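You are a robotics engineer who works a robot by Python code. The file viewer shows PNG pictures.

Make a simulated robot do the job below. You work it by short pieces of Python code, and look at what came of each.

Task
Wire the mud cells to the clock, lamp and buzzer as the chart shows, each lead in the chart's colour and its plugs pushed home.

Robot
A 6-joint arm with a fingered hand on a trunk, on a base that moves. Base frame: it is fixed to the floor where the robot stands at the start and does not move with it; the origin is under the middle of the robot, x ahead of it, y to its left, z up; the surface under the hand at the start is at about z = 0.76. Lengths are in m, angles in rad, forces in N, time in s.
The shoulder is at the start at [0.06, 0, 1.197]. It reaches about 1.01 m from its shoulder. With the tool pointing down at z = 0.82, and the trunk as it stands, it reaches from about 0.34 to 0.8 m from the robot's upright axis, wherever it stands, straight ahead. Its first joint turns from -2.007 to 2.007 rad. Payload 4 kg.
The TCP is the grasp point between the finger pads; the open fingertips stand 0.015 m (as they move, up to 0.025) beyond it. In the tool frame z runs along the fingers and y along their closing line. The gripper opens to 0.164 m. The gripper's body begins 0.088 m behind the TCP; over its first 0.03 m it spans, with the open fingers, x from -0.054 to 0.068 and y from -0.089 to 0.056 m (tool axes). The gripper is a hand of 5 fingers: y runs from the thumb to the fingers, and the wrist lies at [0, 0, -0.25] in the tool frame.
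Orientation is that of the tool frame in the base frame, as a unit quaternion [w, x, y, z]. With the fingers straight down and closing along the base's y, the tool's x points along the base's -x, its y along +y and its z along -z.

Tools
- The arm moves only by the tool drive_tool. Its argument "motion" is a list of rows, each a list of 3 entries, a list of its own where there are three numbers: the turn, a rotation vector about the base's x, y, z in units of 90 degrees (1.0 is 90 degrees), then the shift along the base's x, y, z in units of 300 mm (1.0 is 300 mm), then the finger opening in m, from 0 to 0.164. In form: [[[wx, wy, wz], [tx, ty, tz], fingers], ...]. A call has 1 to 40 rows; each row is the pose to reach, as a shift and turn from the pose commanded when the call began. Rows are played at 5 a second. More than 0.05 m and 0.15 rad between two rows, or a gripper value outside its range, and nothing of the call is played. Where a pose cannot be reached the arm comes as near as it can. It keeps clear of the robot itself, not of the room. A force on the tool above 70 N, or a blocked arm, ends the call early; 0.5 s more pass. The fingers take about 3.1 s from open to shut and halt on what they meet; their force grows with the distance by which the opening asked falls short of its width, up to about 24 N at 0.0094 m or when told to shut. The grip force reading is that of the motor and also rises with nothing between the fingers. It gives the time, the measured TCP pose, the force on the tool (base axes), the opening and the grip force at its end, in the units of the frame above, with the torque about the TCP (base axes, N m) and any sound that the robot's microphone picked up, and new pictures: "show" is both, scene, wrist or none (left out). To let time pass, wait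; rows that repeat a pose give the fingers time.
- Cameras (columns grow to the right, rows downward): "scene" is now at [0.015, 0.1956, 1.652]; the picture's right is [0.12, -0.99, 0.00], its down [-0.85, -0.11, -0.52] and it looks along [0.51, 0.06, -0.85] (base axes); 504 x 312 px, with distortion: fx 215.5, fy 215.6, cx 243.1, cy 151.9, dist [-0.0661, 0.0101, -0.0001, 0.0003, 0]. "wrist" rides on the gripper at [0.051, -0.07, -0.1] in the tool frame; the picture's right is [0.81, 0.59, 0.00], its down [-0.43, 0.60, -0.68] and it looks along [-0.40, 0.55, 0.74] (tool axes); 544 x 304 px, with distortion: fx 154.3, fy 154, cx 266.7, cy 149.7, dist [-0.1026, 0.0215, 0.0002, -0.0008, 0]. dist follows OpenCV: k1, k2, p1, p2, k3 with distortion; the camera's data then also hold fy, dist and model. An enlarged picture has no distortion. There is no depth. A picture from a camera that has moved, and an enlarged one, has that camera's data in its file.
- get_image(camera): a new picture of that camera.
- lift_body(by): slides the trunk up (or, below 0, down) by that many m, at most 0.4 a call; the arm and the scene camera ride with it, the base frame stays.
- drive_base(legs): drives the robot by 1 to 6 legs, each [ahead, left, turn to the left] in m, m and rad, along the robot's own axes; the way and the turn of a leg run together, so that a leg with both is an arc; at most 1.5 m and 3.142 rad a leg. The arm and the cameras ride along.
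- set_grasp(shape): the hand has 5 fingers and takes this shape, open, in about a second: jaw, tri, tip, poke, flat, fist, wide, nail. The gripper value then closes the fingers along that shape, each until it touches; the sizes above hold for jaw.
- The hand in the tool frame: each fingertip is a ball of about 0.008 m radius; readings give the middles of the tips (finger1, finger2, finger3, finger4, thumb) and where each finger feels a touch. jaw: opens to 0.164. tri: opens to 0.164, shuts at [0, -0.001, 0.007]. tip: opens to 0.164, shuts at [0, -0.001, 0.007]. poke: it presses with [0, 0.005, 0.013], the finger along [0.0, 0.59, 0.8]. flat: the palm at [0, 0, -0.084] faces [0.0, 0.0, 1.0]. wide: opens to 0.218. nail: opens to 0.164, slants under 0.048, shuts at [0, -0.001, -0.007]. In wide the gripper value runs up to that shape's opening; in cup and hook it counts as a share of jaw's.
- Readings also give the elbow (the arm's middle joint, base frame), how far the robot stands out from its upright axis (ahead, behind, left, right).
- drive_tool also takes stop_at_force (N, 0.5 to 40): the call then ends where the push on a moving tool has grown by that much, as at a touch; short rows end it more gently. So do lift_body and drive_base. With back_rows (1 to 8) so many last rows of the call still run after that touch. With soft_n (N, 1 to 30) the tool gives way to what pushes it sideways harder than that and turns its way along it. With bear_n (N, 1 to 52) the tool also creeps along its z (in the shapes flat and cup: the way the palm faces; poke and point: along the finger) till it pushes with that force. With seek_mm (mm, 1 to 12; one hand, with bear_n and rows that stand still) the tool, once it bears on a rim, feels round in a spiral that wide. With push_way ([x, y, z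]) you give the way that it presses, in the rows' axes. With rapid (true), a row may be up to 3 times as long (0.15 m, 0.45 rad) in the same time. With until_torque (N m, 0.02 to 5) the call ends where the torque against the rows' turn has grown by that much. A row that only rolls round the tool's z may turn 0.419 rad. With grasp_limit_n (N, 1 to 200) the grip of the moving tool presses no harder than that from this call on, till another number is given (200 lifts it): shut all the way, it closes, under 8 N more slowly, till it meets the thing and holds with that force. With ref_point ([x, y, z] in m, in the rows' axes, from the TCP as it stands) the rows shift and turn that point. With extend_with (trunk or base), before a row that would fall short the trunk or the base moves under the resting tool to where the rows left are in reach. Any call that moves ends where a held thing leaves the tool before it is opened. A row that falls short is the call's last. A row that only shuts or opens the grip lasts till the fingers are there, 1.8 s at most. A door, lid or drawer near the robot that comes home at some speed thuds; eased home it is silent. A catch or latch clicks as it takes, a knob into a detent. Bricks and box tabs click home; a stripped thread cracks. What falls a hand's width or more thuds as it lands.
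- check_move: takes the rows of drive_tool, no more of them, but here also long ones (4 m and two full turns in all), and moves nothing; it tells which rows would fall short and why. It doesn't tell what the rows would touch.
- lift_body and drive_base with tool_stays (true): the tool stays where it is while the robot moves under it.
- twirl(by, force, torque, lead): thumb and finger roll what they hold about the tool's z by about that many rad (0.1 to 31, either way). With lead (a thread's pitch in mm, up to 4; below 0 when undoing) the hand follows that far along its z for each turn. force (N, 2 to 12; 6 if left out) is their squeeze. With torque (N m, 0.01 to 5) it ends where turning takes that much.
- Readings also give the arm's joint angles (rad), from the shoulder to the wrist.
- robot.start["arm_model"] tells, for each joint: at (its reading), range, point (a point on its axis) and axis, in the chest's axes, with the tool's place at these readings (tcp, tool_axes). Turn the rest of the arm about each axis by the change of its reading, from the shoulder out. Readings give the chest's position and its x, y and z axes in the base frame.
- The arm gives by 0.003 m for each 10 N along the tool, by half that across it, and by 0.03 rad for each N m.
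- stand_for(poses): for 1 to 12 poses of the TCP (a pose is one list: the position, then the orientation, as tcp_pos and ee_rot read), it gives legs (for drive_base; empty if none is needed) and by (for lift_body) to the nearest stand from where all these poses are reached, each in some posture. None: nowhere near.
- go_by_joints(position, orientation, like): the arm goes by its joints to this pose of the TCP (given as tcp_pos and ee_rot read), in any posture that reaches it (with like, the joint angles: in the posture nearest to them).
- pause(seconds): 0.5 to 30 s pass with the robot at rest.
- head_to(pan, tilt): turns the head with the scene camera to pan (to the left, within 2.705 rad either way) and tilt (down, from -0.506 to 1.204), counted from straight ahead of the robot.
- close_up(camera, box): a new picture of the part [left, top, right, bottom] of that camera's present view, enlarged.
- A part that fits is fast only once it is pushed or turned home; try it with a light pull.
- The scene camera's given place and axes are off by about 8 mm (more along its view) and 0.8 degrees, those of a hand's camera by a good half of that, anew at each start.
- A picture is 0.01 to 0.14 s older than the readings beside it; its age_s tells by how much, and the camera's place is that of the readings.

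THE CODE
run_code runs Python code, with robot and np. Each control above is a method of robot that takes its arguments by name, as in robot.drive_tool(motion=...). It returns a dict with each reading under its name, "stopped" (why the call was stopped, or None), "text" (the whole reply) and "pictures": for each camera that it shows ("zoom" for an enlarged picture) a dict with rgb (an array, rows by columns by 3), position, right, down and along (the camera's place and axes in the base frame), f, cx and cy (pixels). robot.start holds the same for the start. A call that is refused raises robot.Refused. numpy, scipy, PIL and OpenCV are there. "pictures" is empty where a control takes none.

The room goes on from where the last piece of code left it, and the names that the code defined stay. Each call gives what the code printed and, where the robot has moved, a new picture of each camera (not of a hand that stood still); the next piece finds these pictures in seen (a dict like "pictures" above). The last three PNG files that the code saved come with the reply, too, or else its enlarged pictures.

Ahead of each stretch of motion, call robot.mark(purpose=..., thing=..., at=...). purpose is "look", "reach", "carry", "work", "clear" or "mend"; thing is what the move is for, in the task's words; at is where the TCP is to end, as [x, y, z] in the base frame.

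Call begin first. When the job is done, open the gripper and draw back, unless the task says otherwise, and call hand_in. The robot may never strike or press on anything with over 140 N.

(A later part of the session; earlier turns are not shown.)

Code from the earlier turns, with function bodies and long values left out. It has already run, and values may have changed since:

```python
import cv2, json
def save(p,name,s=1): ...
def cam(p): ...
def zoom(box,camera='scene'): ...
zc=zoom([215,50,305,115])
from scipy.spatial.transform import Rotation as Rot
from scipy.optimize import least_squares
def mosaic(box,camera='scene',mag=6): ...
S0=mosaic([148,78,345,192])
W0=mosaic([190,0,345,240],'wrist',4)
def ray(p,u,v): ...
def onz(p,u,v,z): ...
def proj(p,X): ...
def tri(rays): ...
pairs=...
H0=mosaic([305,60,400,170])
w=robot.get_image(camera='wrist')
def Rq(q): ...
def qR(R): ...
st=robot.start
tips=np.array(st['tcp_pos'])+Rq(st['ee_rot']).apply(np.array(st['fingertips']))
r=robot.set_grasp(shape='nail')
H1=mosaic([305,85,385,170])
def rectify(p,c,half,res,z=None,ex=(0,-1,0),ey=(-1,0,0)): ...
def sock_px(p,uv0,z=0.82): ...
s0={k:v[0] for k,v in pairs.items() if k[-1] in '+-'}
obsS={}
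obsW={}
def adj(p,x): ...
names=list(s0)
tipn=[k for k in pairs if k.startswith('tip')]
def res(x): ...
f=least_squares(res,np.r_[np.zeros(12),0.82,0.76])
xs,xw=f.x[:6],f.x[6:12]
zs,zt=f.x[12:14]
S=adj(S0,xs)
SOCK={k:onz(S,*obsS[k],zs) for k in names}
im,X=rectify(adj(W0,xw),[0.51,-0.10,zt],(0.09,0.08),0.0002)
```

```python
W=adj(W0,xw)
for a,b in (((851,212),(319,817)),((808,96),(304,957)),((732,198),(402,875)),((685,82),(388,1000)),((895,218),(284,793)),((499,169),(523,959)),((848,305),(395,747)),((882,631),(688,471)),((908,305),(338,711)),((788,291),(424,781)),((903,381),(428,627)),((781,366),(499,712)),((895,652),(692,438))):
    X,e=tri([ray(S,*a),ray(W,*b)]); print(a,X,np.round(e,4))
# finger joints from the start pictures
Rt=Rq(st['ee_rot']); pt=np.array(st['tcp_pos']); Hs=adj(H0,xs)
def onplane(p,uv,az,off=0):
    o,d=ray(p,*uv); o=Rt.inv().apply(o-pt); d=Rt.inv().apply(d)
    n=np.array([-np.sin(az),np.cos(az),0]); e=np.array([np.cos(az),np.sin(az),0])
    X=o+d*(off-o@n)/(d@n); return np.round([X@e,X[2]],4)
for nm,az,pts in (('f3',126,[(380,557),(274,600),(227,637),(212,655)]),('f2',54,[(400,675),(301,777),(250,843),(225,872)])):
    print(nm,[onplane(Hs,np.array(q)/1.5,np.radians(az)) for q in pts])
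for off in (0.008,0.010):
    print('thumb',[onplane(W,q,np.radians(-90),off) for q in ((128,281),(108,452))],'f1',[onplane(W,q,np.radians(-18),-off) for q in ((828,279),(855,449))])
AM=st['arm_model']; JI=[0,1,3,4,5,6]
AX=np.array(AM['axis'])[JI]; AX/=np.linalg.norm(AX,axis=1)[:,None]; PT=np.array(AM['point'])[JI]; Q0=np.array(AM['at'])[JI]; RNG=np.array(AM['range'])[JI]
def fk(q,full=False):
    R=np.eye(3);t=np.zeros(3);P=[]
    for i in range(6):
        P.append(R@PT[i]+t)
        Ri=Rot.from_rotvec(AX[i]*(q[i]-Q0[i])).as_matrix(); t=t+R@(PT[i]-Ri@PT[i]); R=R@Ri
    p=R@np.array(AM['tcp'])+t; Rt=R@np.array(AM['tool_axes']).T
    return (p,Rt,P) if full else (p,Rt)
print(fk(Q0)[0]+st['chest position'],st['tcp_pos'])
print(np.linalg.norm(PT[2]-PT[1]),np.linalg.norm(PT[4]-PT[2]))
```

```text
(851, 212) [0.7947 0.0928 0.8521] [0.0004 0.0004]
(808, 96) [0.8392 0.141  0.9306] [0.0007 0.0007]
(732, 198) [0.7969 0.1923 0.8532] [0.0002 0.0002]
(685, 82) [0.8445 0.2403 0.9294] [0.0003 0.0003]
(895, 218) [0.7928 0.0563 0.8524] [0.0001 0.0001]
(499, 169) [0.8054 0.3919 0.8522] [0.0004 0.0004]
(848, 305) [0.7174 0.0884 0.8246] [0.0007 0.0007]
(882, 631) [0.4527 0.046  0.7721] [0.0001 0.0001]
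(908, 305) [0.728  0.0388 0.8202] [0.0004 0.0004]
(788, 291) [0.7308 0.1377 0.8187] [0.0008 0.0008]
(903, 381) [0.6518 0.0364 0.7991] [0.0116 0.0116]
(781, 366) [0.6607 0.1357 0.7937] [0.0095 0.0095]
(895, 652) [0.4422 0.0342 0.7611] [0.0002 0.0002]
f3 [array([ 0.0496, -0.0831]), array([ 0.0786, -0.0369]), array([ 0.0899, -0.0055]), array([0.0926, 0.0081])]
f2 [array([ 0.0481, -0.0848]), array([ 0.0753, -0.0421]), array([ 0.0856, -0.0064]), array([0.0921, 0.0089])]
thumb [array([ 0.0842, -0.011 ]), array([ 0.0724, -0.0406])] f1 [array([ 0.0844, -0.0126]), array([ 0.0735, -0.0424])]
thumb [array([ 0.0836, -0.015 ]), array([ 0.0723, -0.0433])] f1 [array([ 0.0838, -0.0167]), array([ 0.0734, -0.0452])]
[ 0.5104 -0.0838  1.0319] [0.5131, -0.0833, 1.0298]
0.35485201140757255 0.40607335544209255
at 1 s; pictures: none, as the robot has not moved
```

```python
lib=r'''
import numpy as np, cv2, pickle
from scipy.spatial.transform import Rotation as Rot, Slerp
from scipy.optimize import least_squares
class G: pass
def unit(v): v=np.asarray(v,float); return v/np.linalg.norm(v)
def upd(r):
    if 'tcp_pos' in r:
        G.r=r; G.p=np.array(r['tcp_pos']); G.R=Rq(r['ee_rot']); G.q=np.array(r['joint angles'])[JI]
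        G.cp=np.array(r['chest position']); G.cR=Rot.from_matrix(np.array(r['chest axes']).T); G.tips=np.array(r['fingertips'])
    return r
def ik(p,R,q0,cp=None,cR=None):
    cp=G.cp if cp is None else cp; cR=G.cR if cR is None else cR
    pl=cR.inv().apply(np.asarray(p)-cp); Rl=(cR.inv()*R).as_matrix()
    def f(q):
        a,B=fk(q); return np.r_[(a-pl)*3,Rot.from_matrix(B@Rl.T).as_rotvec(),1e-4*(q-q0)]
    s=least_squares(f,np.clip(q0,RNG[:,0]+1e-3,RNG[:,1]-1e-3),bounds=(RNG[:,0],RNG[:,1]),xtol=1e-9)
    return s.x,float(np.linalg.norm(s.fun[:6]))
def fkw(q,cp=None):
    a,B=fk(q); return (G.cp if cp is None else cp)+G.cR.apply(a),G.cR*Rot.from_matrix(B)
AZ=np.radians([-18,54,126,198,-90])
PAIRS={'12':(18,0,1),'23':(90,1,2),'34':(162,2,3),'4t':(234,3,4),'t1':(-54,4,0)}
def nvec(pair): a=np.radians(PAIRS[pair][0]); return np.array([np.cos(a),np.sin(a),0])
def tipz(r): return -0.087+np.sqrt(0.1035**2-(r-0.049)**2)
def pinch_pt(pair,r=0.0245): return nvec(pair)*r*np.cos(np.radians(36))+[0,0,tipz(r)]
def frameR(pair,z,n):
    z=unit(z); n=unit(n-z*(np.dot(n,z))); nt=nvec(pair); zt=np.array([0,0,1.])
    return Rot.from_matrix(np.stack([n,np.cross(z,n),z],1)@np.stack([nt,np.cross(zt,nt),zt],1).T)
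def pickR(pair,head,gam):
    """head: heading of the pin (deg); gam: lean from upright (deg)"""
    h=np.array([np.cos(np.radians(head)),np.sin(np.radians(head)),0]); g=np.radians(gam); up=np.array([0,0,1.])
    return frameR(pair,h*np.sin(g)-up*np.cos(g),-h*np.cos(g)-up*np.sin(g))
def insR(pair,lean,beta):
    """wrist lies toward heading lean, beta from upright"""
    return pickR(pair,lean,-beta)
def hand_spheres(p,R,rs):
    rs=np.broadcast_to(rs,5); C=[];Rr=[];L=[]
    for i,(a,r) in enumerate(zip(AZ,rs)):
        b=np.array([0.047,-0.085]); t=np.array([r,tipz(r)]); d=unit(t-b); o=np.array([d[1],-d[0]])
        for s in np.linspace(0,1,11):
            c=b+(t-b)*s+o*0.007*np.sin(np.pi*s); C.append([c[0]*np.cos(a),c[0]*np.sin(a),c[1]]); Rr.append(0.0085 if s==1 else 0.011); L.append('tip%d'%i if s>.85 else 'fin%d'%i)
    for z,rr,sr in ((-0.10,0.040,0.018),(-0.122,0.040,0.018),(-0.16,0.022,0.02),(-0.2,0.025,0.025),(-0.25,0.03,0.03)):
        for a in np.linspace(0,2*np.pi,15,endpoint=False): C.append([rr*np.cos(a),rr*np.sin(a),z]); Rr.append(sr); L.append('palm' if z>-.13 else 'wrist')
    C+= [[0.056,-0.077,-0.111],[0.042,-0.058,-0.125]]; Rr+=[0.021,0.012]; L+=['cam','cam']
    return np.asarray(p)+R.apply(np.array(C)),np.array(Rr),L
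def sdf_all(C):
    D={}; D['table']=C[:,2]-G.zt
    def ext(dxy,dz): return np.where((dxy>0)|(dz>0),np.hypot(np.maximum(dxy,0),np.maximum(dz,0)),np.maximum(dxy,dz))
    ex=unit(SOCK['SILT+']-SOCK['CHALK-']); ey=ex; ex=np.array([ey[1],-ey[0],0])
    def box(c,hx,hy,top):
        d=C-c; a=np.abs(d@ex)-hx; b=np.abs(d@ey)-hy; return ext(ext(a,b),C[:,2]-top)
    for n in ('SILT','PEAT','SAND','CHALK','CLAY','LOAM','OCHRE'):
        c=(SOCK[n+'+']+SOCK[n+'-'])/2-ex*0.005; D[n]=ext(np.linalg.norm((C-c)[:,:2],axis=1)-0.040,C[:,2]-c[2])
    for n in ('CLOCK','LAMP','BUZZER'):
        c=(SOCK[n+'+']+SOCK[n+'-'])/2; D[n]=box(c+ex*0.002,0.041,0.05,c[2])
        if n!='CLOCK': D[n+'top']=ext(np.linalg.norm((C-c-ex*0.029)[:,:2],axis=1)-(0.012 if n=='BUZZER' else 0.008),C[:,2]-c[2]-(0.008 if n=='BUZZER' else 0.016))
    c=(SOCK['LOAM+']+SOCK['LOAM-'])/2; D['board']=box(c+ex*0.003,0.153,0.207,G.zt+0.014)
    c=(SOCK['LAMP+']+SOCK['LAMP-'])/2+ex*0.085; nn=-ex*np.cos(np.radians(30))+np.array([0,0,.5])
    D['chart']=ext(np.abs((C-c)@ey)-0.21,(C-c)@nn)
    D['supply']=box(np.array([0.73,-0.385,0]),0.13,0.125,G.zt+0.12)
    for k in G.done: D['plug '+k]=ext(np.linalg.norm((C-SOCK[k])[:,:2],axis=1)-0.007,C[:,2]-SOCK[k][2]-0.045)
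    for k,P in getattr(G,'cables',{}).items(): D['cable '+k]=np.linalg.norm(C[:,None]-P[None],axis=2).min(1)-0.002
    return D
def clear(p,R,rs,n=4,skip=()):
    C,Rr,L=hand_spheres(p,R,rs); out=[]
    for k,d in sdf_all(C).items():
        d=d-Rr
        if k=='table' and 'tips' in skip: d=np.where([l.startswith('tip') for l in L],9,d)
        if k in skip: continue
        i=d.argmin(); out.append((round(float(d[i])*1000,1),k,L[i]))
    return sorted(out)[:n]
def resample(poses,vl=0.04,va=0.12,ease=True):
    """poses: dense list of (p,R,g); gives rows' poses with gentle start and end"""
    P=np.array([x[0] for x in poses]); Rs=Rot.concatenate([x[1] for x in poses]); g=np.array([x[2] for x in poses])
    dl=np.linalg.norm(np.diff(P,axis=0),axis=1)/vl; da=(Rs[1:]*Rs[:-1].inv()).magnitude()/va; dg=np.abs(np.diff(g))/0.0105
    s=np.r_[0,np.cumsum(np.maximum(np.maximum(np.maximum(dl,da),dg),1e-6))]; T=s[-1]
    n=max(1,int(np.ceil(T+(1.6 if ease and T>1.5 else 0))))
    w=np.ones(n)
    if ease and n>=4: w[0]=w[-1]=0.4; w[1]=w[-2]=0.8
    u=np.clip(np.cumsum(w)/w.sum()*T,0,T); sl=Slerp(s,Rs)
    return [(np.array([np.interp(x,s,P[:,i]) for i in range(3)]),sl(x),float(np.interp(x,s,g))) for x in u]
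def seg(a,b,n=30,ref=None):
    sl=Slerp([0,1],Rot.concatenate([a[1],b[1]])); ref=np.zeros(3) if ref is None else ref
    pa=a[0]+a[1].apply(ref); pb=b[0]+b[1].apply(ref)
    return [(pa+(pb-pa)*t-sl(t).apply(ref),sl(t),a[2]+(b[2]-a[2])*t) for t in np.linspace(0,1,n)]
def jseg(qa,qb,ga,gb,n=60):
    return [(*fkw(qa+(qb-qa)*t),ga+(gb-ga)*t) for t in np.linspace(0,1,n)]
def fixgrip(rows):
    out=[];last=G.cg
    for i,(p,R,g) in enumerate(rows):
        gf=rows[-1][2]
        if abs(g-last)<0.0035 or 0<abs(gf-g)<0.0035: g=last if i<len(rows)-1 else gf
        out.append((p,R,g)); last=g
    return out
def torows(rows):
    return [[[float(v) for v in (R*G.cRt.inv()).as_rotvec()/(np.pi/2)],[float(v) for v in (p-G.cpos)/0.3],float(np.clip(g,0,0.164))] for p,R,g in rows]
def cur(): return (G.cpos.copy(),G.cRt,G.cg)
def brief(r):
    ks=('clock','stopped','tcp_pos','force','torque','finger_gap','finger_force','joint angles')
    print(' | '.join(f'{k} {r[k]}' for k in ks if r.get(k) is not None))
    known=set(robot.start)|{'text','pictures'}
    ex={k:v for k,v in r.items() if k not in known}
    if ex: print('   ',ex)
def play(rows,quiet=False,**kw):
    rows=fixgrip(rows)
    for i in range(0,len(rows),40):
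        part=rows[i:i+40]; r=upd(robot.drive_tool(motion=torows(part),**kw))
        G.cg=part[-1][2]
        if r['stopped'] or 'bear_n' in kw or 'soft_n' in kw: G.cpos,G.cRt=G.p.copy(),G.R
        else: G.cpos,G.cRt=part[-1][0].copy(),part[-1][1]
        if r['stopped']: break
    if not quiet:
        brief(r); print('    off target mm',np.round((G.p-part[-1][0])*1000,1),'deg',np.round(np.degrees((G.R*part[-1][1].inv()).as_rotvec()),2))
    return r
def worst(rows,rs=None,skip=(),n=4):
    best={}
    for i,(p,R,g) in enumerate(rows):
        for d,k,l in clear(p,R,g/2+0.008 if rs is None else rs,6,skip):
            if k not in best or d<best[k][0]: best[k]=(d,k,l,i)
    return sorted(best.values())[:n]
'''
open('lib1.py','w').write(lib); exec(lib)
upd(r); G.zt=0.757; G.done=[]; G.cpos=np.array([0.5132,-0.083,1.0298]); G.cRt=Rq([0,0,1,0]); G.cg=0.164
def rect2w(u,v): return np.array([0.68+(428.5-v)*0.0007,0.24-(u-657)*0.0007,zt])
im,X=rectify(S,[0.825,-0.06,zt],(0.06,0.05),0.0002); save(im,'a.png',1.5)
pin=rect2w(1057,183); print(pin)
pair='12'; Rp=pickR(pair,-1,60); P=pin+np.array([-0.039,0,0.002])
pp=P-Rp.apply(pinch_pt(pair)); print(pp,clear(pp,Rp,0.028,6))
pre=pp+np.array([-0.02,0,0.055])
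qa,e=ik(G.cpos,G.cRt,G.q); qb,e2=ik(pre,Rp,np.array([0.05,0.6,1.9,0,-0.5,-2.0])); print(qa,e,qb,e2)
rows=resample(jseg(qa,qb,0.164,0.05)); print(len(rows),worst(rows))
print(robot.check_move(motion=torows(rows))['text'])
```

```text
[ 0.8518 -0.04    0.7635]
[ 0.811  -0.04    0.7894] [(-3.4, 'table', 'tip0'), (-0.1, 'chart', 'fin2'), (21.9, 'BUZZER', 'palm'), (22.8, 'board', 'fin1'), (58.0, 'BUZZERtop', 'palm'), (93.9, 'CHALK', 'wrist')]
[ 0.1806  0.2877  2.0253  0.      0.8283 -1.7515] 8.078776022547194e-09 [ 0.07    1.0785  1.6794 -0.0741 -0.6644 -1.8529] 9.12953272277471e-09
13 [(5.4, 'chart', 'fin2', 12), (40.0, 'BUZZER', 'fin1', 12), (48.0, 'table', 'tip1', 12), (52.9, 'board', 'fin1', 12)]
every row is in reach
fingertips at the last pose, as now bent (base frame): [[0.732, -0.108, 0.769], [0.76, 0.013, 0.779], [0.811, 0.045, 0.866], [0.839, -0.042, 0.952], [0.808, -0.127, 0.866]]
at 1 s; pictures: scene, wrist, a.png
```

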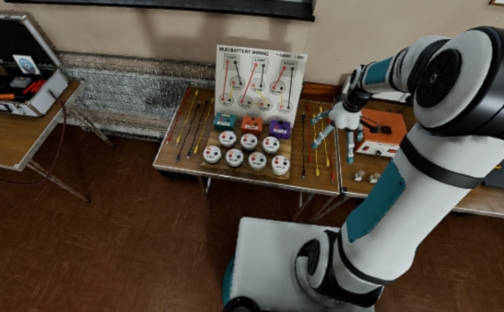

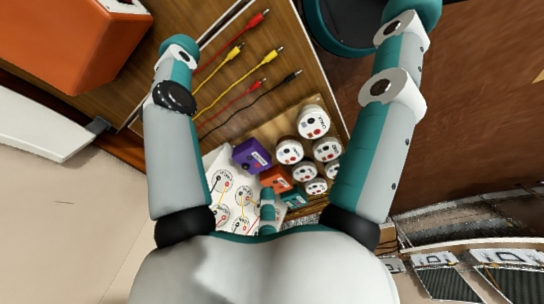

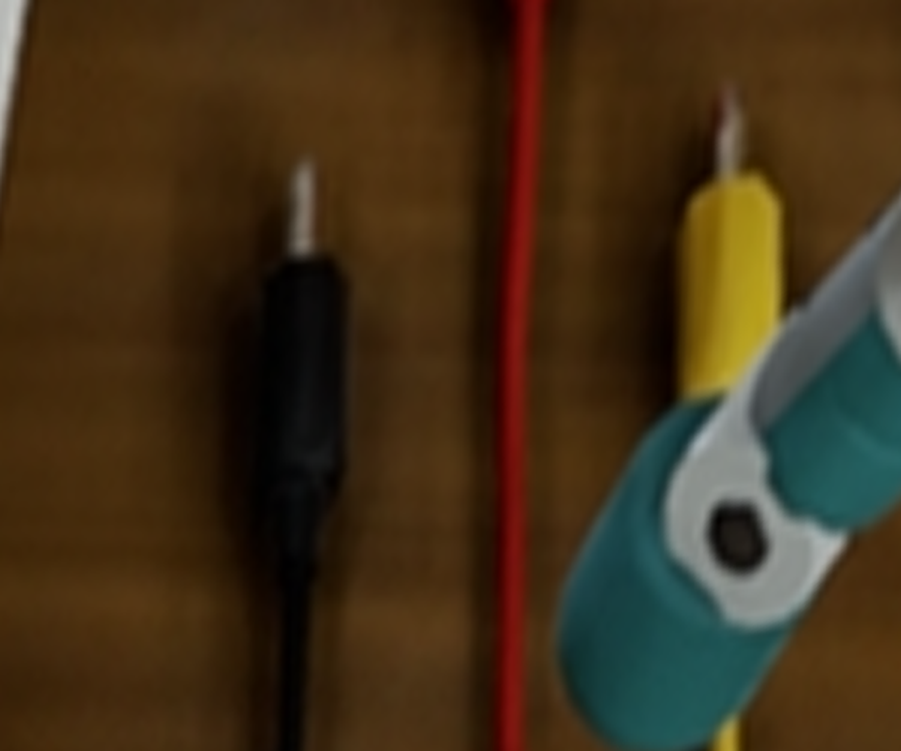

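```python
cpts=np.array([[0.7947,0.0928,0.8521],[0.8392,0.141,0.9306],[0.7969,0.1923,0.8532],[0.8445,0.2403,0.9294],[0.7928,0.0563,0.8524],[0.8054,0.3919,0.8522]])
c0=cpts.mean(0); nn=np.linalg.svd(cpts-c0)[2][2]; print(c0,nn)
def onpl(p,uv,c,n): o,d=ray(p,*uv); return o+d*((c-o)@n)/(d@n)
for uv in ((921,338),(958,170),(990,5),(449,290),(453,100),(456,5)): print(uv,onpl(S,uv,c0,nn))
Sc=adj(zc,xs); print(onpl(Sc,(957/2,42/2),c0,nn))
for uv in ((320,648),(265,735),(228,785)): print('w',onpl(W,uv,c0,nn))
# supply corner
print(onz(Hs,612/1.5,925/1.5,0.76),onz(Hs,700/1.5,825/1.5,0.87),onz(Hs,700/1.5,825/1.5,0.85))
z=zoom([275,90,325,135]); save(z,'a.png',2)
z=zoom([195,125,255,185],'wrist'); save(z,'b.png',2)
```

```text
[0.8123 0.1858 0.8783] [ 0.8687 -0.0333 -0.4943]
(921, 338) [0.7409 0.017  0.7643]
(958, 170) [0.8135 0.0131 0.8921]
(990, 5) [0.8763 0.013  1.0025]
(449, 290) [0.7504 0.4352 0.7528]
(453, 100) [0.8333 0.4321 0.8987]
(456, 5) [0.8706 0.4299 0.9643]
[0.9162 0.0107 1.0729]
w [0.7395 0.0171 0.7619]
w [0.7786 0.0189 0.8303]
w [0.7994 0.0166 0.8671]
[ 0.6349 -0.2974  0.76  ] [ 0.623  -0.2885  0.87  ] [ 0.6386 -0.3008  0.85  ]
at 1 s; pictures: a.png, b.png
```

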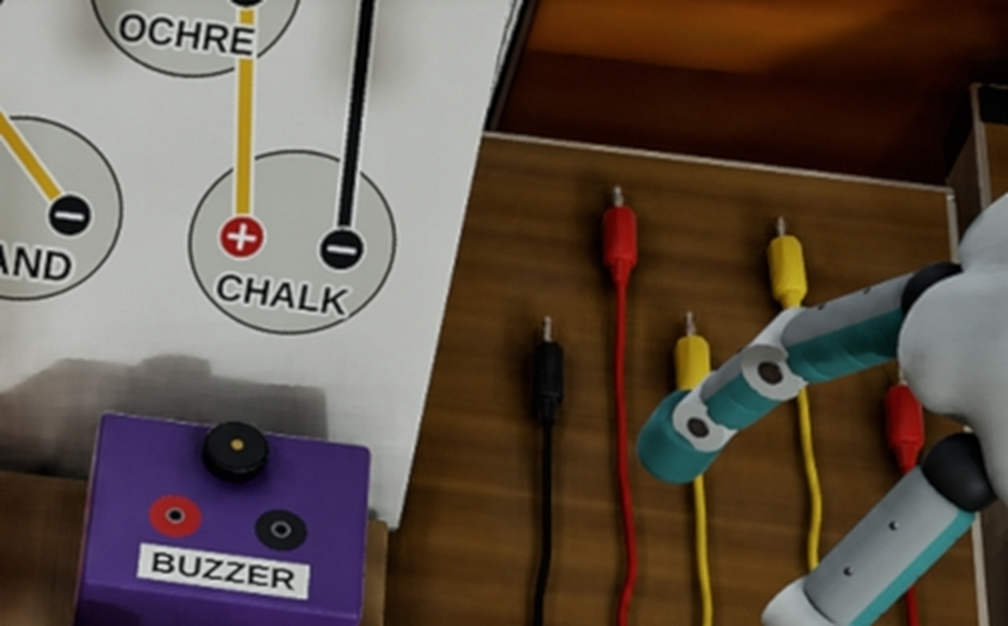

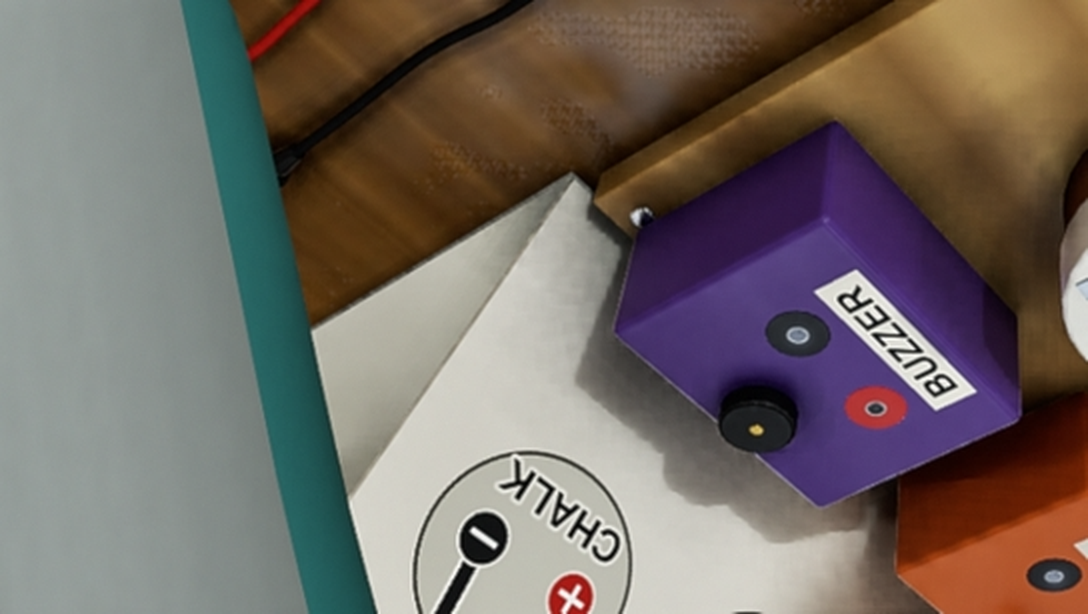

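```python
pinA=onz(W,625,349,zt); print(pinA)
for pair in ('4t','12'):
  for bx in (0.0,0.085):
    for cz in (1.197,1.26,1.32):
        out=[]
        for gam in (45,50,55,60):
            Rp=pickR(pair,178,gam); P=pinA+np.array([0.039,0,0.002]); pp=P-Rp.apply(pinch_pt(pair))
            q,e=ik(pp,Rp,np.array([0.05,0.8,1.4,0,1.3,-2.7 if pair=='4t' else 1.0]),cp=np.array([bx,0,cz]))
            out.append((gam,round(e,3),round(q[4],2),round(q[5],2)))
        print(pair,bx,cz,[tuple(float(x) for x in o) for o in out])
for pair in ('4t','12'):
    Rp=pickR(pair,178,52); pp=P-Rp.apply(pinch_pt(pair)); print(pair,clear(pp,Rp,0.028,6))
    for lean in (180,-135,-90):
        Ri=insR(pair,lean,38); pi=SOCK['LOAM-']+[0,0,0.028]-Ri.apply(pinch_pt(pair))
        rs=np.full(5,0.008); rs[list(PAIRS[pair][1:])]=0.024
        q,e=ik(pi,Ri,np.array([-0.3,0.2,2,0,0.3,-2.7 if pair=='4t' else 1.0]),cp=np.array([0.085,0,1.28]))
        print('  ',lean,clear(pi,Ri,rs,3),q,round(e,4))
```

```text
[ 0.4523 -0.0334  0.7635]
4t 0.0 1.197 [(45.0, 0.0, 1.39, -2.53), (50.0, 0.058, 1.41, -2.53), (55.0, 0.134, 1.41, -2.53), (60.0, 0.21, 1.41, -2.53)]
4t 0.0 1.26 [(45.0, 0.0, 1.36, -2.53), (50.0, 0.045, 1.41, -2.53), (55.0, 0.121, 1.41, -2.53), (60.0, 0.197, 1.41, -2.53)]
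4t 0.0 1.32 [(45.0, 0.0, 1.36, -2.53), (50.0, 0.05, 1.41, -2.53), (55.0, 0.125, 1.41, -2.53), (60.0, 0.2, 1.41, -2.53)]
4t 0.085 1.197 [(45.0, 0.0, 1.18, -2.53), (50.0, 0.0, 1.29, -2.53), (55.0, 0.0, 1.4, -2.53), (60.0, 0.068, 1.41, -2.53)]
4t 0.085 1.26 [(45.0, 0.0, 1.13, -2.53), (50.0, 0.0, 1.25, -2.53), (55.0, 0.0, 1.38, -2.53), (60.0, 0.053, 1.41, -2.53)]
4t 0.085 1.32 [(45.0, 0.0, 1.11, -2.53), (50.0, 0.0, 1.24, -2.53), (55.0, 0.0, 1.38, -2.53), (60.0, 0.057, 1.41, -2.53)]
12 0.0 1.197 [(45.0, 0.0, 1.39, 1.24), (50.0, 0.059, 1.41, 1.24), (55.0, 0.134, 1.41, 1.24), (60.0, 0.21, 1.41, 1.24)]
12 0.0 1.26 [(45.0, 0.0, 1.36, 1.24), (50.0, 0.045, 1.41, 1.24), (55.0, 0.121, 1.41, 1.24), (60.0, 0.197, 1.41, 1.24)]
12 0.0 1.32 [(45.0, 0.0, 1.36, 1.24), (50.0, 0.05, 1.41, 1.24), (55.0, 0.125, 1.41, 1.24), (60.0, 0.2, 1.41, 1.24)]
12 0.085 1.197 [(45.0, 0.0, 1.18, 1.24), (50.0, 0.0, 1.29, 1.24), (55.0, 0.0, 1.4, 1.24), (60.0, 0.068, 1.41, 1.24)]
12 0.085 1.26 [(45.0, 0.0, 1.13, 1.24), (50.0, 0.0, 1.25, 1.24), (55.0, 0.0, 1.38, 1.24), (60.0, 0.053, 1.41, 1.24)]
12 0.085 1.32 [(45.0, 0.0, 1.11, 1.24), (50.0, 0.0, 1.24, 1.24), (55.0, 0.0, 1.38, 1.24), (60.0, 0.057, 1.41, 1.24)]
4t [(-2.8, 'table', 'tip3'), (25.2, 'CHALK', 'fin2'), (26.6, 'board', 'fin3'), (52.2, 'BUZZER', 'palm'), (73.2, 'OCHRE', 'palm'), (87.7, 'chart', 'wrist')]
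   180 [(6.7, 'LOAM', 'tip1'), (18.4, 'SAND', 'fin1'), (30.4, 'OCHRE', 'tip0')] [-0.6711  0.9716  2.1903  0.655  -0.6794 -2.4929] 0.0
   -135 [(6.7, 'LOAM', 'tip1'), (16.7, 'OCHRE', 'fin1'), (23.4, 'SAND', 'fin1')] [-0.2673  0.9696  2.2177 -0.4912 -0.7034 -2.5481] 0.0
   -90 [(7.4, 'LOAM', 'tip1'), (9.7, 'OCHRE', 'tip1'), (41.2, 'LAMP', 'fin0')] [-0.0801  1.0312  1.8903 -1.7701 -0.6766 -2.1584] 0.0
12 [(-2.8, 'table', 'tip0'), (19.5, 'OCHRE', 'cam'), (25.2, 'CHALK', 'fin4'), (26.6, 'board', 'fin0'), (30.6, 'BUZZER', 'cam'), (87.7, 'chart', 'wrist')]
   180 [(6.7, 'LOAM', 'tip3'), (18.4, 'SAND', 'fin3'), (30.4, 'OCHRE', 'tip2')] [-0.6711  0.9716  2.1902  0.6552 -0.6793  1.2769] 0.0
   -135 [(6.7, 'LOAM', 'tip3'), (16.7, 'OCHRE', 'fin3'), (23.4, 'SAND', 'fin3')] [-0.2675  0.9695  2.2175  2.6507  0.703  -1.9198] 0.0
   -90 [(7.4, 'LOAM', 'tip3'), (9.7, 'OCHRE', 'tip3'), (41.2, 'LAMP', 'fin2')] [-0.0804  1.0311  1.8905  1.3721  0.6763 -1.5304] 0.0
at 1 s; pictures: none, as the robot has not moved
```

```python
WP=[]  # wrist pictures kept for calibration
pair='4t'; gam=52; Rp=pickR(pair,178,gam); P=pinA+np.array([0.039,0,0.002]); pp=P-Rp.apply(pinch_pt(pair))
robot.mark(purpose='reach',thing='near plug of the black lead',at=[float(v) for v in pp])
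r=upd(robot.set_grasp(shape='jaw'))
r=upd(robot.drive_base(legs=[[0.085,0,0]])); print(r['text'])
G.cpos,G.cRt=G.p.copy(),G.R
pre=pp+np.array([0.008,0,0.05])
rows=resample(seg(cur(),(pre,Rp,0.05))); print(len(rows),worst(rows))
c=robot.check_move(motion=torows(rows)); print(c['text'])
```

```text
clock: 3.4
tcp_pos: [0.5986, -0.0824, 1.029]
ee_rot: [-0.002, 0.001, 1.0, -0.001]
force: [-0.2, 0.3, -0.2]
torque: [-0.01, 0.0, 0.02]
finger_gap: 0.1639
finger_force: 0.1
shape: jaw
fingertips: [[0.0859, -0.0278, 0.0073], [0.0522, 0.0731, 0.0072], [-0.0526, 0.0737, 0.0076], [-0.0865, -0.028, 0.0069], [0.0003, -0.0904, 0.0075]]
joint angles: [0.183, 0.281, 0.0, 2.032, -0.002, 0.831, -1.752]
elbow: [0.2798, -0.0261, 1.5257]
trunk travel left (down, up): [-0.725, 0.265]
robot x, y, heading: [0.0846, -0.0007, -0.002]
stands out: [0.611, 0.321, 0.308, 0.308]
chest position: [0.0872, 0.0004, 1.1964]
chest axes: [[1.0, -0.001, -0.0016], [0.001, 1.0, -0.0006], [0.0016, 0.0006, 1.0]]
head pan, tilt: [0.126, 1.025]
13 [(36.0, 'CHALK', 'tip2', 12), (43.5, 'table', 'tip3', 12), (47.0, 'board', 'tip3', 12), (75.3, 'BUZZER', 'palm', 12)]
every row is in reach
fingertips at the last pose, as now bent (base frame): [[0.47, -0.12, 0.859], [0.435, -0.033, 0.908], [0.476, 0.051, 0.859], [0.537, 0.017, 0.779], [0.533, -0.089, 0.779]]
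at 3 s; pictures: scene, wrist
```

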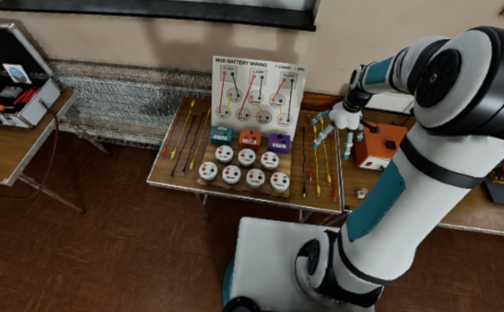

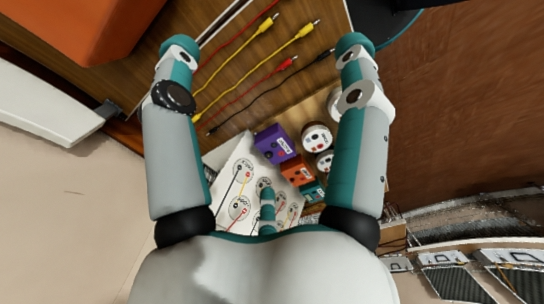

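```python
lib2=r'''
def rawpx(p,X):
    X=np.atleast_2d(X)-p['position']; z=X@p['along']; x=(X@p['right'])/z; y=(X@p['down'])/z
    k1,k2,p1,p2,k3=p['dist']; r2=x*x+y*y; s=1+k1*r2+k2*r2*r2
    return np.stack([p['cx']+p['f']*(x*s+2*p1*x*y+p2*(r2+2*x*x)),p['cy']+p['fy']*(y*s+p1*(r2+2*y*y)+2*p2*x*y)],-1),z
def cal(p,camera): return adj(p,G.xs if camera=='scene' else G.xw)
def raw(camera): return robot.get_image(camera=camera)['pictures'][camera]
def look(camera,X,half=0.04,rawp=None):
    """enlarged, calibrated picture round the point X"""
    p=cal(rawp or raw(camera),camera); uv,z=rawpx(p,X); u,v=uv[0]; H,W=p['rgb'].shape[:2]
    hh=np.clip(half/z[0]*p['f'],H/12,H/2-1); hw=hh*W/H
    u=np.clip(u,hw,W-hw); v=np.clip(v,hh,H-hh)
    n=zoom([u-hw,v-hh,u+hw,v+hh],camera); o=cal(n,camera); o['nom']=cam(n); return o
def observe(camera,names=None,tol=0.007,verbose=True):
    rp=raw(camera); p=cal(rp,camera); H,W=p['rgb'].shape[:2]; names=[k for k in (names or SOCK) if k not in G.done]
    uv,z=rawpx(p,np.array([SOCK[k] for k in names])); tiles=[]; got={}
    G.shot+=1
    for k,(u,v),zz in zip(names,uv,z):
        o,d=np.array(p['position']),SOCK[k]-p['position']
        if zz<0.03 or not(12<u<W-12 and 12<v<H-12) or -d[2]/np.linalg.norm(d)<0.3 or zz/np.linalg.norm(d)<0.42: continue
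        t=None
        for c in tiles:
            q=proj(c,SOCK[k]); m=0.017/zz*c['f']*1.3
            if m<q[0]<c['rgb'].shape[1]-m and m<q[1]<c['rgb'].shape[0]-m: t=c
        if t is None: t=look(camera,SOCK[k],0.025,rp); tiles.append(t)
        try: q,R,ok=sock_px(t,proj(t,SOCK[k]),SOCK[k][2])
        except Exception as e: continue
        X=onz(t,*q,SOCK[k][2]); e=X-SOCK[k]
        if ok>0.8 and abs(R-0.00925)<0.0005 and np.linalg.norm(e)<tol:
            OBS.append(dict(cam=camera,k=k,p=t['nom'],uv=q,shot=G.shot,R=R*np.linalg.norm(SOCK[k]-o)/np.linalg.norm(X-o))); got[k]=np.round(e[:2]*1000,1)
    if verbose: print(camera,{k:v.tolist() for k,v in got.items()})
    return got
def bundle(verbose=True):
    ks=list(SOCK); shots=sorted({o['shot'] for o in OBS}); si={s:i for i,s in enumerate(shots)}; ki={k:i for i,k in enumerate(ks)}
    n=len(OBS); A=np.array([np.stack([adj(o['p'],np.zeros(6))[a] for a in('right','down','along')],1) for o in OBS]); C=np.array([o['p']['position'] for o in OBS])
    xy=np.array([(o['uv']-[o['p']['cx'],o['p']['cy']])/o['p']['f'] for o in OBS]); isw=np.array([o['cam']=='wrist' for o in OBS])
    K=np.array([ki[o['k']] for o in OBS]); SI=np.array([si[o['shot']] for o in OBS])
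    def f(x):
        xs,xw=x[:6],x[6:12]; X=np.c_[x[13:53].reshape(20,2),np.full(20,x[12])]; e=x[53:].reshape(-1,6)
        d=np.where(isw[:,None],xw,xs)+e[SI]
        L=np.einsum('nij,ni->nj',A,X[K]-C)-d[:,:3]; L=Rot.from_rotvec(d[:,3:]).inv().apply(L)
        sg=np.hypot(0.00012/L[:,2],0.0002)[:,None]
        return np.r_[((L[:,:2]/L[:,2:]-xy)/sg).ravel(),xs[:3]/[.005,.005,.008],xs[3:]/.009,xw[:3]/.003,xw[3:]/.005,(e/[.0004,.0004,.0004,.0012,.0012,.0012]).ravel()]
    x0=np.r_[G.xs,G.xw,SOCK['LOAM+'][2],np.array([SOCK[k][:2] for k in ks]).ravel(),np.zeros(6*len(shots))]
    s=least_squares(f,x0,loss='soft_l1',x_scale=0.001); x=s.x; sd=np.sqrt(np.diag(np.linalg.inv(s.jac.T@s.jac)))
    old=SOCK['LOAM+'].copy(); G.xs,G.xw=x[:6],x[6:12]
    for i,k in enumerate(ks): SOCK[k]=np.r_[x[13+2*i:15+2*i],x[12]]
    if verbose:
        print('xs',G.xs*1000,'\nxw',G.xw*1000,'sd',np.round(sd[6:12]*1000,1),'\nLOAM+',SOCK['LOAM+'],'moved',np.round((SOCK['LOAM+']-old)*1000,1),'sd',np.round(sd[[13+2*ki['LOAM+'],14+2*ki['LOAM+'],12]]*1000,1),'rms',np.sqrt(np.mean(s.fun[:2*n]**2)).round(2),'shot rms',np.sqrt(np.mean(s.fun[2*n+12:]**2)).round(2))
'''
open('lib2.py','w').write(lib2); exec(lib2)
G.xs,G.xw=xs.copy(),xw.copy(); G.shot=2
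OBS=[dict(cam='scene',k=k,p=cam(S0),uv=v,shot=1) for k,v in obsS.items()]+[dict(cam='wrist',k=k,p=cam(W0),uv=v,shot=2) for k,v in obsW.items() if k!='CLOCK+']
observe('scene'); observe('wrist'); bundle()
r=play(rows); print(G.tips)
observe('wrist'); observe('scene'); bundle()
save(look('wrist',P,0.09),'a.png',2); save(look('scene',P+[0.03,0,0.06],0.12),'b.png',2)
```

```text
scene {'CHALK+': [0.5, -0.4], 'CHALK-': [0.4, -0.3], 'OCHRE+': [0.5, -0.7], 'OCHRE-': [0.5, -0.7], 'BUZZER+': [0.5, -0.6], 'BUZZER-': [0.6, -0.5], 'SAND+': [0.1, -0.6], 'SAND-': [0.1, -0.7], 'LOAM+': [0.5, -0.7], 'LOAM-': [0.5, -0.6], 'LAMP+': [0.5, -0.4], 'LAMP-': [0.4, -0.4], 'CLAY+': [0.4, -0.4], 'CLAY-': [0.5, -0.4], 'CLOCK+': [0.6, -0.4], 'CLOCK-': [0.4, -0.4], 'PEAT+': [0.3, -0.5], 'PEAT-': [0.3, -0.5], 'SILT+': [0.4, -0.4], 'SILT-': [0.4, -0.4]}
wrist {'OCHRE+': [-1.1, -1.6], 'OCHRE-': [-1.0, -1.3], 'BUZZER+': [-1.8, -1.4], 'BUZZER-': [-1.6, -1.2], 'LOAM-': [-1.0, -1.8], 'LAMP+': [-1.8, -2.2], 'LAMP-': [-1.9, -2.1], 'CLOCK+': [-2.2, -3.0], 'CLOCK-': [-2.2, -2.7]}
xs [ 1.7313 -1.0927  4.5474  3.6328  4.1716 -4.5009] 
xw [ 0.9458  0.164  -0.2356  7.9772 -2.4199 -0.1726] sd [3.  2.8 2.9 2.3 3.5 3. ] 
LOAM+ [0.59   0.2525 0.8183] moved [-2.4  1.4 -0.3] sd [3.6 3.7 3.6] rms 0.28 shot rms 0.38
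clock 7.1 | tcp_pos [0.4956, -0.0355, 0.841] | force [0.3, 0.5, 0.0] | torque [0.0, -0.01, 0.02] | finger_gap 0.0513 | finger_force 0.0 | joint angles [0.08, 1.054, 0.0, 1.606, -0.031, 1.386, -2.532]
    {"joints allow a turn about the tool's z of": [5.411, -0.349]}
    off target mm [-2.2 -2.1  1.6] deg [ 0.13 -0.16 -0.25]
[[ 0.0317 -0.0101  0.006 ]
 [ 0.0188  0.0254  0.0057]
 [-0.019   0.0268  0.0058]
 [-0.0308 -0.0102  0.0064]
 [-0.0003 -0.033   0.006 ]]
wrist {}
scene {'CHALK+': [0.3, -0.2], 'CHALK-': [0.3, -0.2], 'OCHRE+': [0.2, -0.3], 'OCHRE-': [0.2, -0.2], 'BUZZER+': [0.5, -0.3], 'BUZZER-': [0.4, -0.3], 'SAND+': [0.0, -0.2], 'SAND-': [-0.0, -0.3], 'LOAM+': [0.3, -0.2], 'LOAM-': [0.2, -0.2], 'LAMP+': [0.2, 0.1], 'LAMP-': [0.2, 0.0], 'CLAY+': [0.3, 0.0], 'CLAY-': [0.3, -0.0], 'CLOCK+': [0.4, -0.0], 'CLOCK-': [0.4, 0.0], 'PEAT+': [0.2, -0.2], 'PEAT-': [0.2, -0.2], 'SILT+': [0.2, -0.1], 'SILT-': [0.2, -0.1]}
xs [ 2.0882 -1.1322  5.101   3.7887  3.9042 -4.1468] 
xw [ 1.0639  0.2218 -0.2239  7.7335 -2.9185 -0.0848] sd [3.  2.8 2.9 2.3 3.5 3. ] 
LOAM+ [0.5902 0.2523 0.8185] moved [ 0.2 -0.1  0.2] sd [3.6 3.7 3.6] rms 0.29 shot rms 0.37
at 7 s; pictures: scene, wrist, a.png, b.png
```

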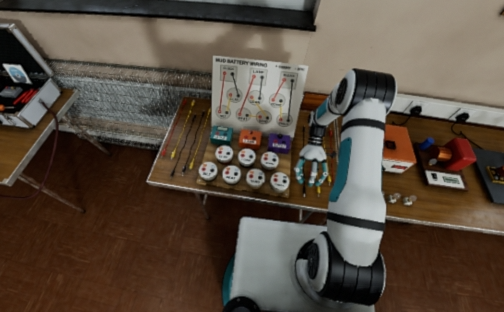

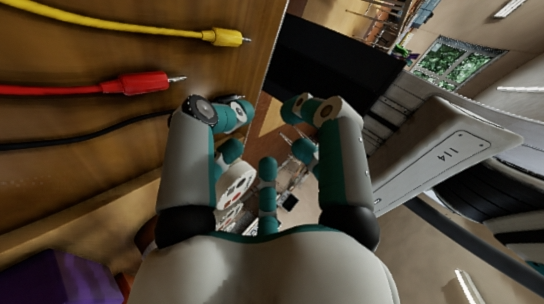

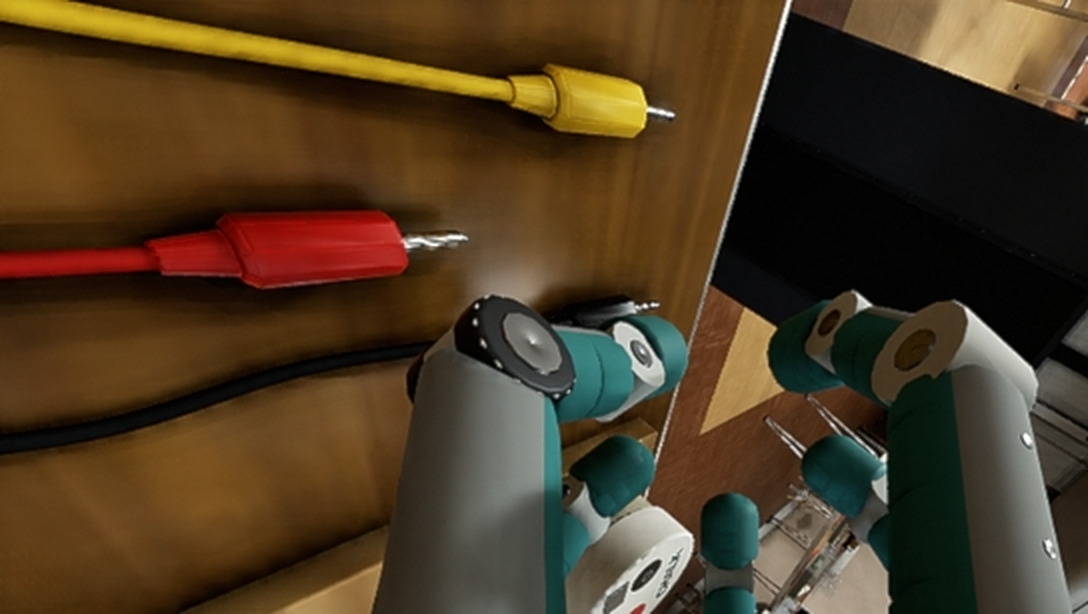

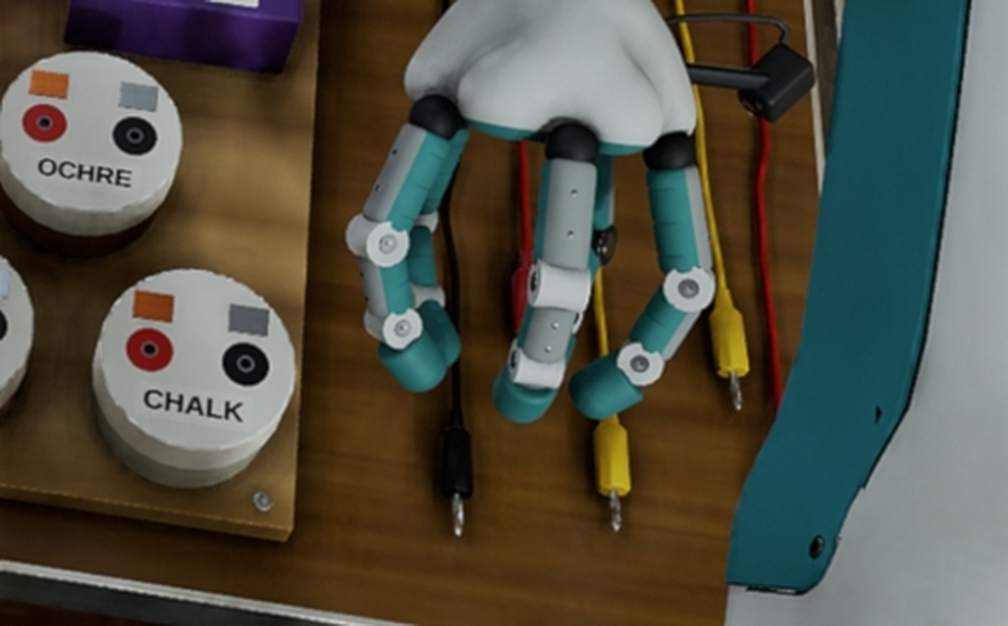

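```python
Lw=look('wrist',P,0.09); Ls=look('scene',P+[0.03,0,0.06],0.12)
def onplane(p,uv,az,off=0):
    o,d=ray(p,*uv); o=G.R.inv().apply(o-G.p); d=G.R.inv().apply(d); az=np.radians(az)
    n=np.array([-np.sin(az),np.cos(az),0]); e=np.array([np.cos(az),np.sin(az),0])
    X=o+d*(off-o@n)/(d@n); return np.round([X@e,X[2]],4)
for off in (0.007,0.009,0.011):
    print(off,'scene f1',[onplane(Ls,np.array(q)/2,-18,off) for q in ((688,289),(641,364))],
      'wrist f1',[onplane(Lw,np.array(q)/2,-18,-off) for q in ((915,350),(828,322))],'thumb',[onplane(Lw,np.array(q)/2,-90,off) for q in ((527,342),(641,350))])
print('base',onplane(Ls,np.array((670,152))/2,-18,0),'tip',onplane(Ls,np.array((594,395))/2,-18,0))
T=G.p+G.R.apply(G.tips)
def draw(p,pts,rad,name,s=2):
    im=cv2.resize(p['rgb'],None,fx=s,fy=s,interpolation=cv2.INTER_CUBIC).copy()
    for X,rr in zip(pts,np.broadcast_to(rad,len(pts))):
        ang=np.linspace(0,2*np.pi,40); d=unit(X-p['position']); a=unit(np.cross(d,[0.1,0.2,1])); b=np.cross(d,a)
        uv=(proj(p,X+rr*(np.outer(np.cos(ang),a)+np.outer(np.sin(ang),b)))+0.5)*s-0.5
        cv2.polylines(im,[np.round(uv*16).astype(np.int32)],True,(255,0,255),1,cv2.LINE_AA,4)
    save(im,name)
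draw(look('wrist',G.p,0.035),T,0.008,'a.png'); draw(look('scene',G.p,0.05),T,0.008,'b.png')
```

```text
0.007 scene f1 [array([ 0.0568, -0.0386]), array([ 0.0456, -0.0074])] wrist f1 [array([ 0.058 , -0.0369]), array([ 0.0463, -0.0067])] thumb [array([ 0.0594, -0.0364]), array([ 0.0401, -0.0093])]
0.009 scene f1 [array([ 0.0568, -0.0389]), array([ 0.0456, -0.0078])] wrist f1 [array([ 0.0585, -0.0399]), array([ 0.0474, -0.0112])] thumb [array([ 0.0598, -0.0394]), array([ 0.0414, -0.0135])]
0.011 scene f1 [array([ 0.0568, -0.0392]), array([ 0.0457, -0.0082])] wrist f1 [array([ 0.0591, -0.043 ]), array([ 0.0484, -0.0156])] thumb [array([ 0.0602, -0.0424]), array([ 0.0427, -0.0178])]
base [ 0.042  -0.0866] tip [0.0311 0.0094]
at 7 s; pictures: a.png, b.png
```

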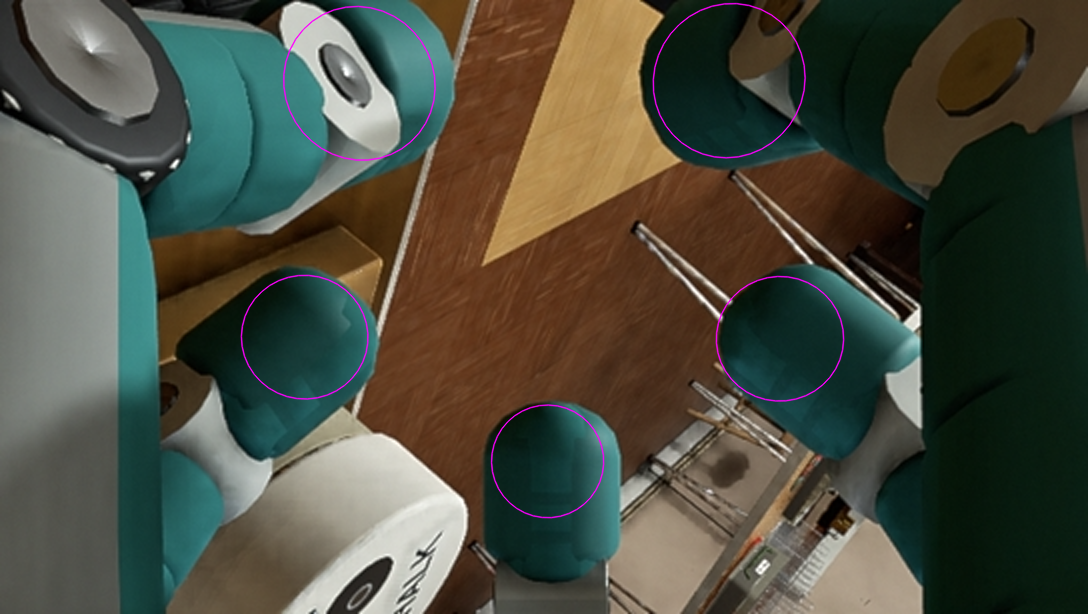

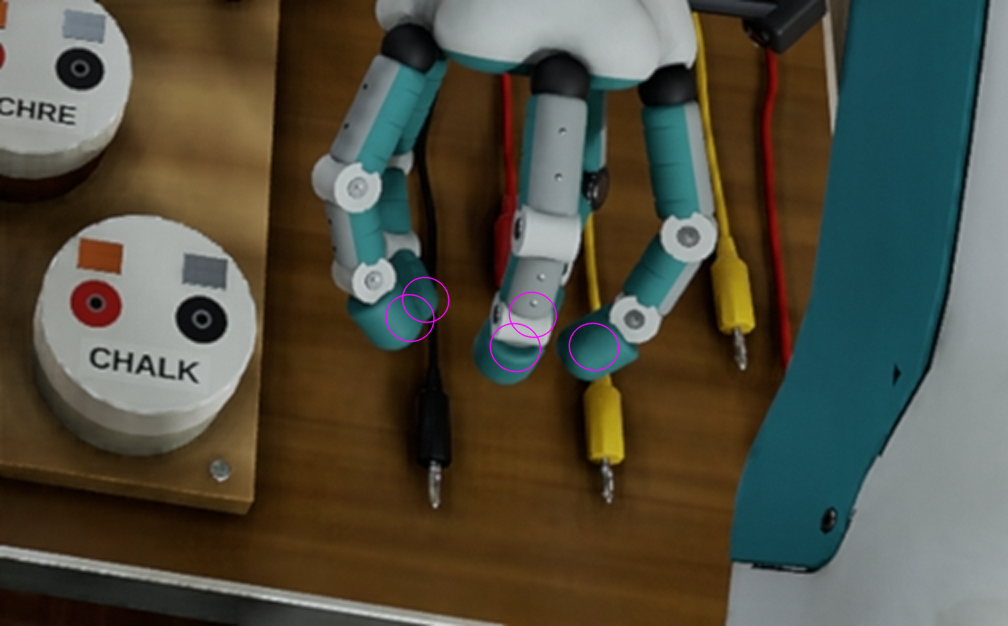

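```python
lib3=r'''
def finger2d(r):
    """base, knuckle, last joint, tip of a finger in (radius, z)"""
    b=np.array([0.042,-0.0866]); t=np.array([r,0.0062]); L=(0.050,0.033,0.0192)
    def ch(a,c):
        an=np.array([a,a-c,a-1.6*c]); return b+np.cumsum(np.stack([np.sin(an),np.cos(an)],1)*np.array(L)[:,None],0)
    lo,hi=0,1.5; D=min(np.linalg.norm(t-b),sum(L)-1e-5)
    for _ in range(25):
        c=(lo+hi)/2
        if np.linalg.norm(ch(0,c)[-1]-b)>D: lo=c
        else: hi=c
    e=ch(0,c)[-1]-b; a=np.arctan2(*(t-b))-np.arctan2(*e); J=ch(a,c); return np.array([b,J[0],J[1],t])
_F={}
def tipz(r): return 0.0062
def pinch_pt(pair,r=0.0238): return nvec(pair)*r*np.cos(np.radians(36))+[0,0,0.0062]
def hand_spheres(p,R,rs):
    rs=np.broadcast_to(rs,5); C=[];Rr=[];L=[]
    for i,(a,r) in enumerate(zip(AZ,rs)):
        key=round(float(r),4)
        if key not in _F: _F[key]=finger2d(key)
        J=_F[key]
        for j,(n,rad) in enumerate(((5,0.010),(4,0.009),(3,0.0085))):
            for s in np.linspace(0,1,n+1)[1:]:
                c=J[j]+(J[j+1]-J[j])*s; C.append([c[0]*np.cos(a),c[0]*np.sin(a),c[1]]); Rr.append(rad); L.append('tip%d'%i if j==2 or (j==1 and s==1) else 'fin%d'%i)
    for z,rr,sr in ((-0.10,0.040,0.018),(-0.122,0.040,0.018),(-0.16,0.022,0.02),(-0.2,0.025,0.025),(-0.25,0.03,0.03)):
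        for a in np.linspace(0,2*np.pi,15,endpoint=False): C.append([rr*np.cos(a),rr*np.sin(a),z]); Rr.append(sr); L.append('palm' if z>-.13 else 'wrist')
    C+= [[0.056,-0.077,-0.111],[0.042,-0.058,-0.125]]; Rr+=[0.021,0.012]; L+=['cam','cam']
    return np.asarray(p)+R.apply(np.array(C)),np.array(Rr),L
'''
open('lib3.py','w').write(lib3); exec(lib3)
for rr in (0.033,0.024,0.008): print(rr,finger2d(rr).round(4).tolist())
W=adj(W0,G.xw); S=adj(S0,G.xs)
for k,a,b in (('tipK1',(659,304),(459,536)),('tipR2',(468,238),None),('tipY3',(676,116),(616,531))):
    rs=[ray(Lw,*(np.array(a)/2-.25)),ray(W,*pairs[k][1])]
    print(k,'wrist only',*tri(rs))
    rs+=[ray(S,*pairs[k][0])]+([ray(Ls,*(np.array(b)/2-.25))] if b else [])
    X,e=tri(rs); print('   all',X,np.round(e,4))
Lz=look('wrist',[0.545,-0.066,0.765],0.02); save(Lz,'a.png',2)
Lz2=look('wrist',[0.465,-0.033,0.765],0.02); save(Lz2,'b.png',2)
```

```text
0.033 [[0.042, -0.0866], [0.0572, -0.039], [0.046, -0.008], [0.033, 0.0062]]
0.024 [[0.042, -0.0866], [0.0511, -0.0374], [0.0376, -0.0074], [0.024, 0.0062]]
0.008 [[0.042, -0.0866], [0.0369, -0.0369], [0.021, -0.0079], [0.008, 0.0062]]
tipK1 wrist only [ 0.4511 -0.0341  0.7704] [np.float64(0.0007621201745102584), np.float64(0.0007621201745102064)]
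   all [ 0.4492 -0.032   0.767 ] [0.0018 0.0021 0.0011 0.0009]
tipR2 wrist only [ 0.5261 -0.0657  0.7726] [np.float64(0.0009802601598928413), np.float64(0.0009802601598928292)]
   all [ 0.525  -0.0635  0.7677] [0.002  0.0023 0.0016]
tipY3 wrist only [ 0.4613 -0.0956  0.771 ] [np.float64(2.849518591243951e-05), np.float64(2.8495185912421302e-05)]
   all [ 0.459  -0.0945  0.7671] [0.0015 0.0023 0.0012 0.0007]
at 7 s; pictures: a.png, b.png
```

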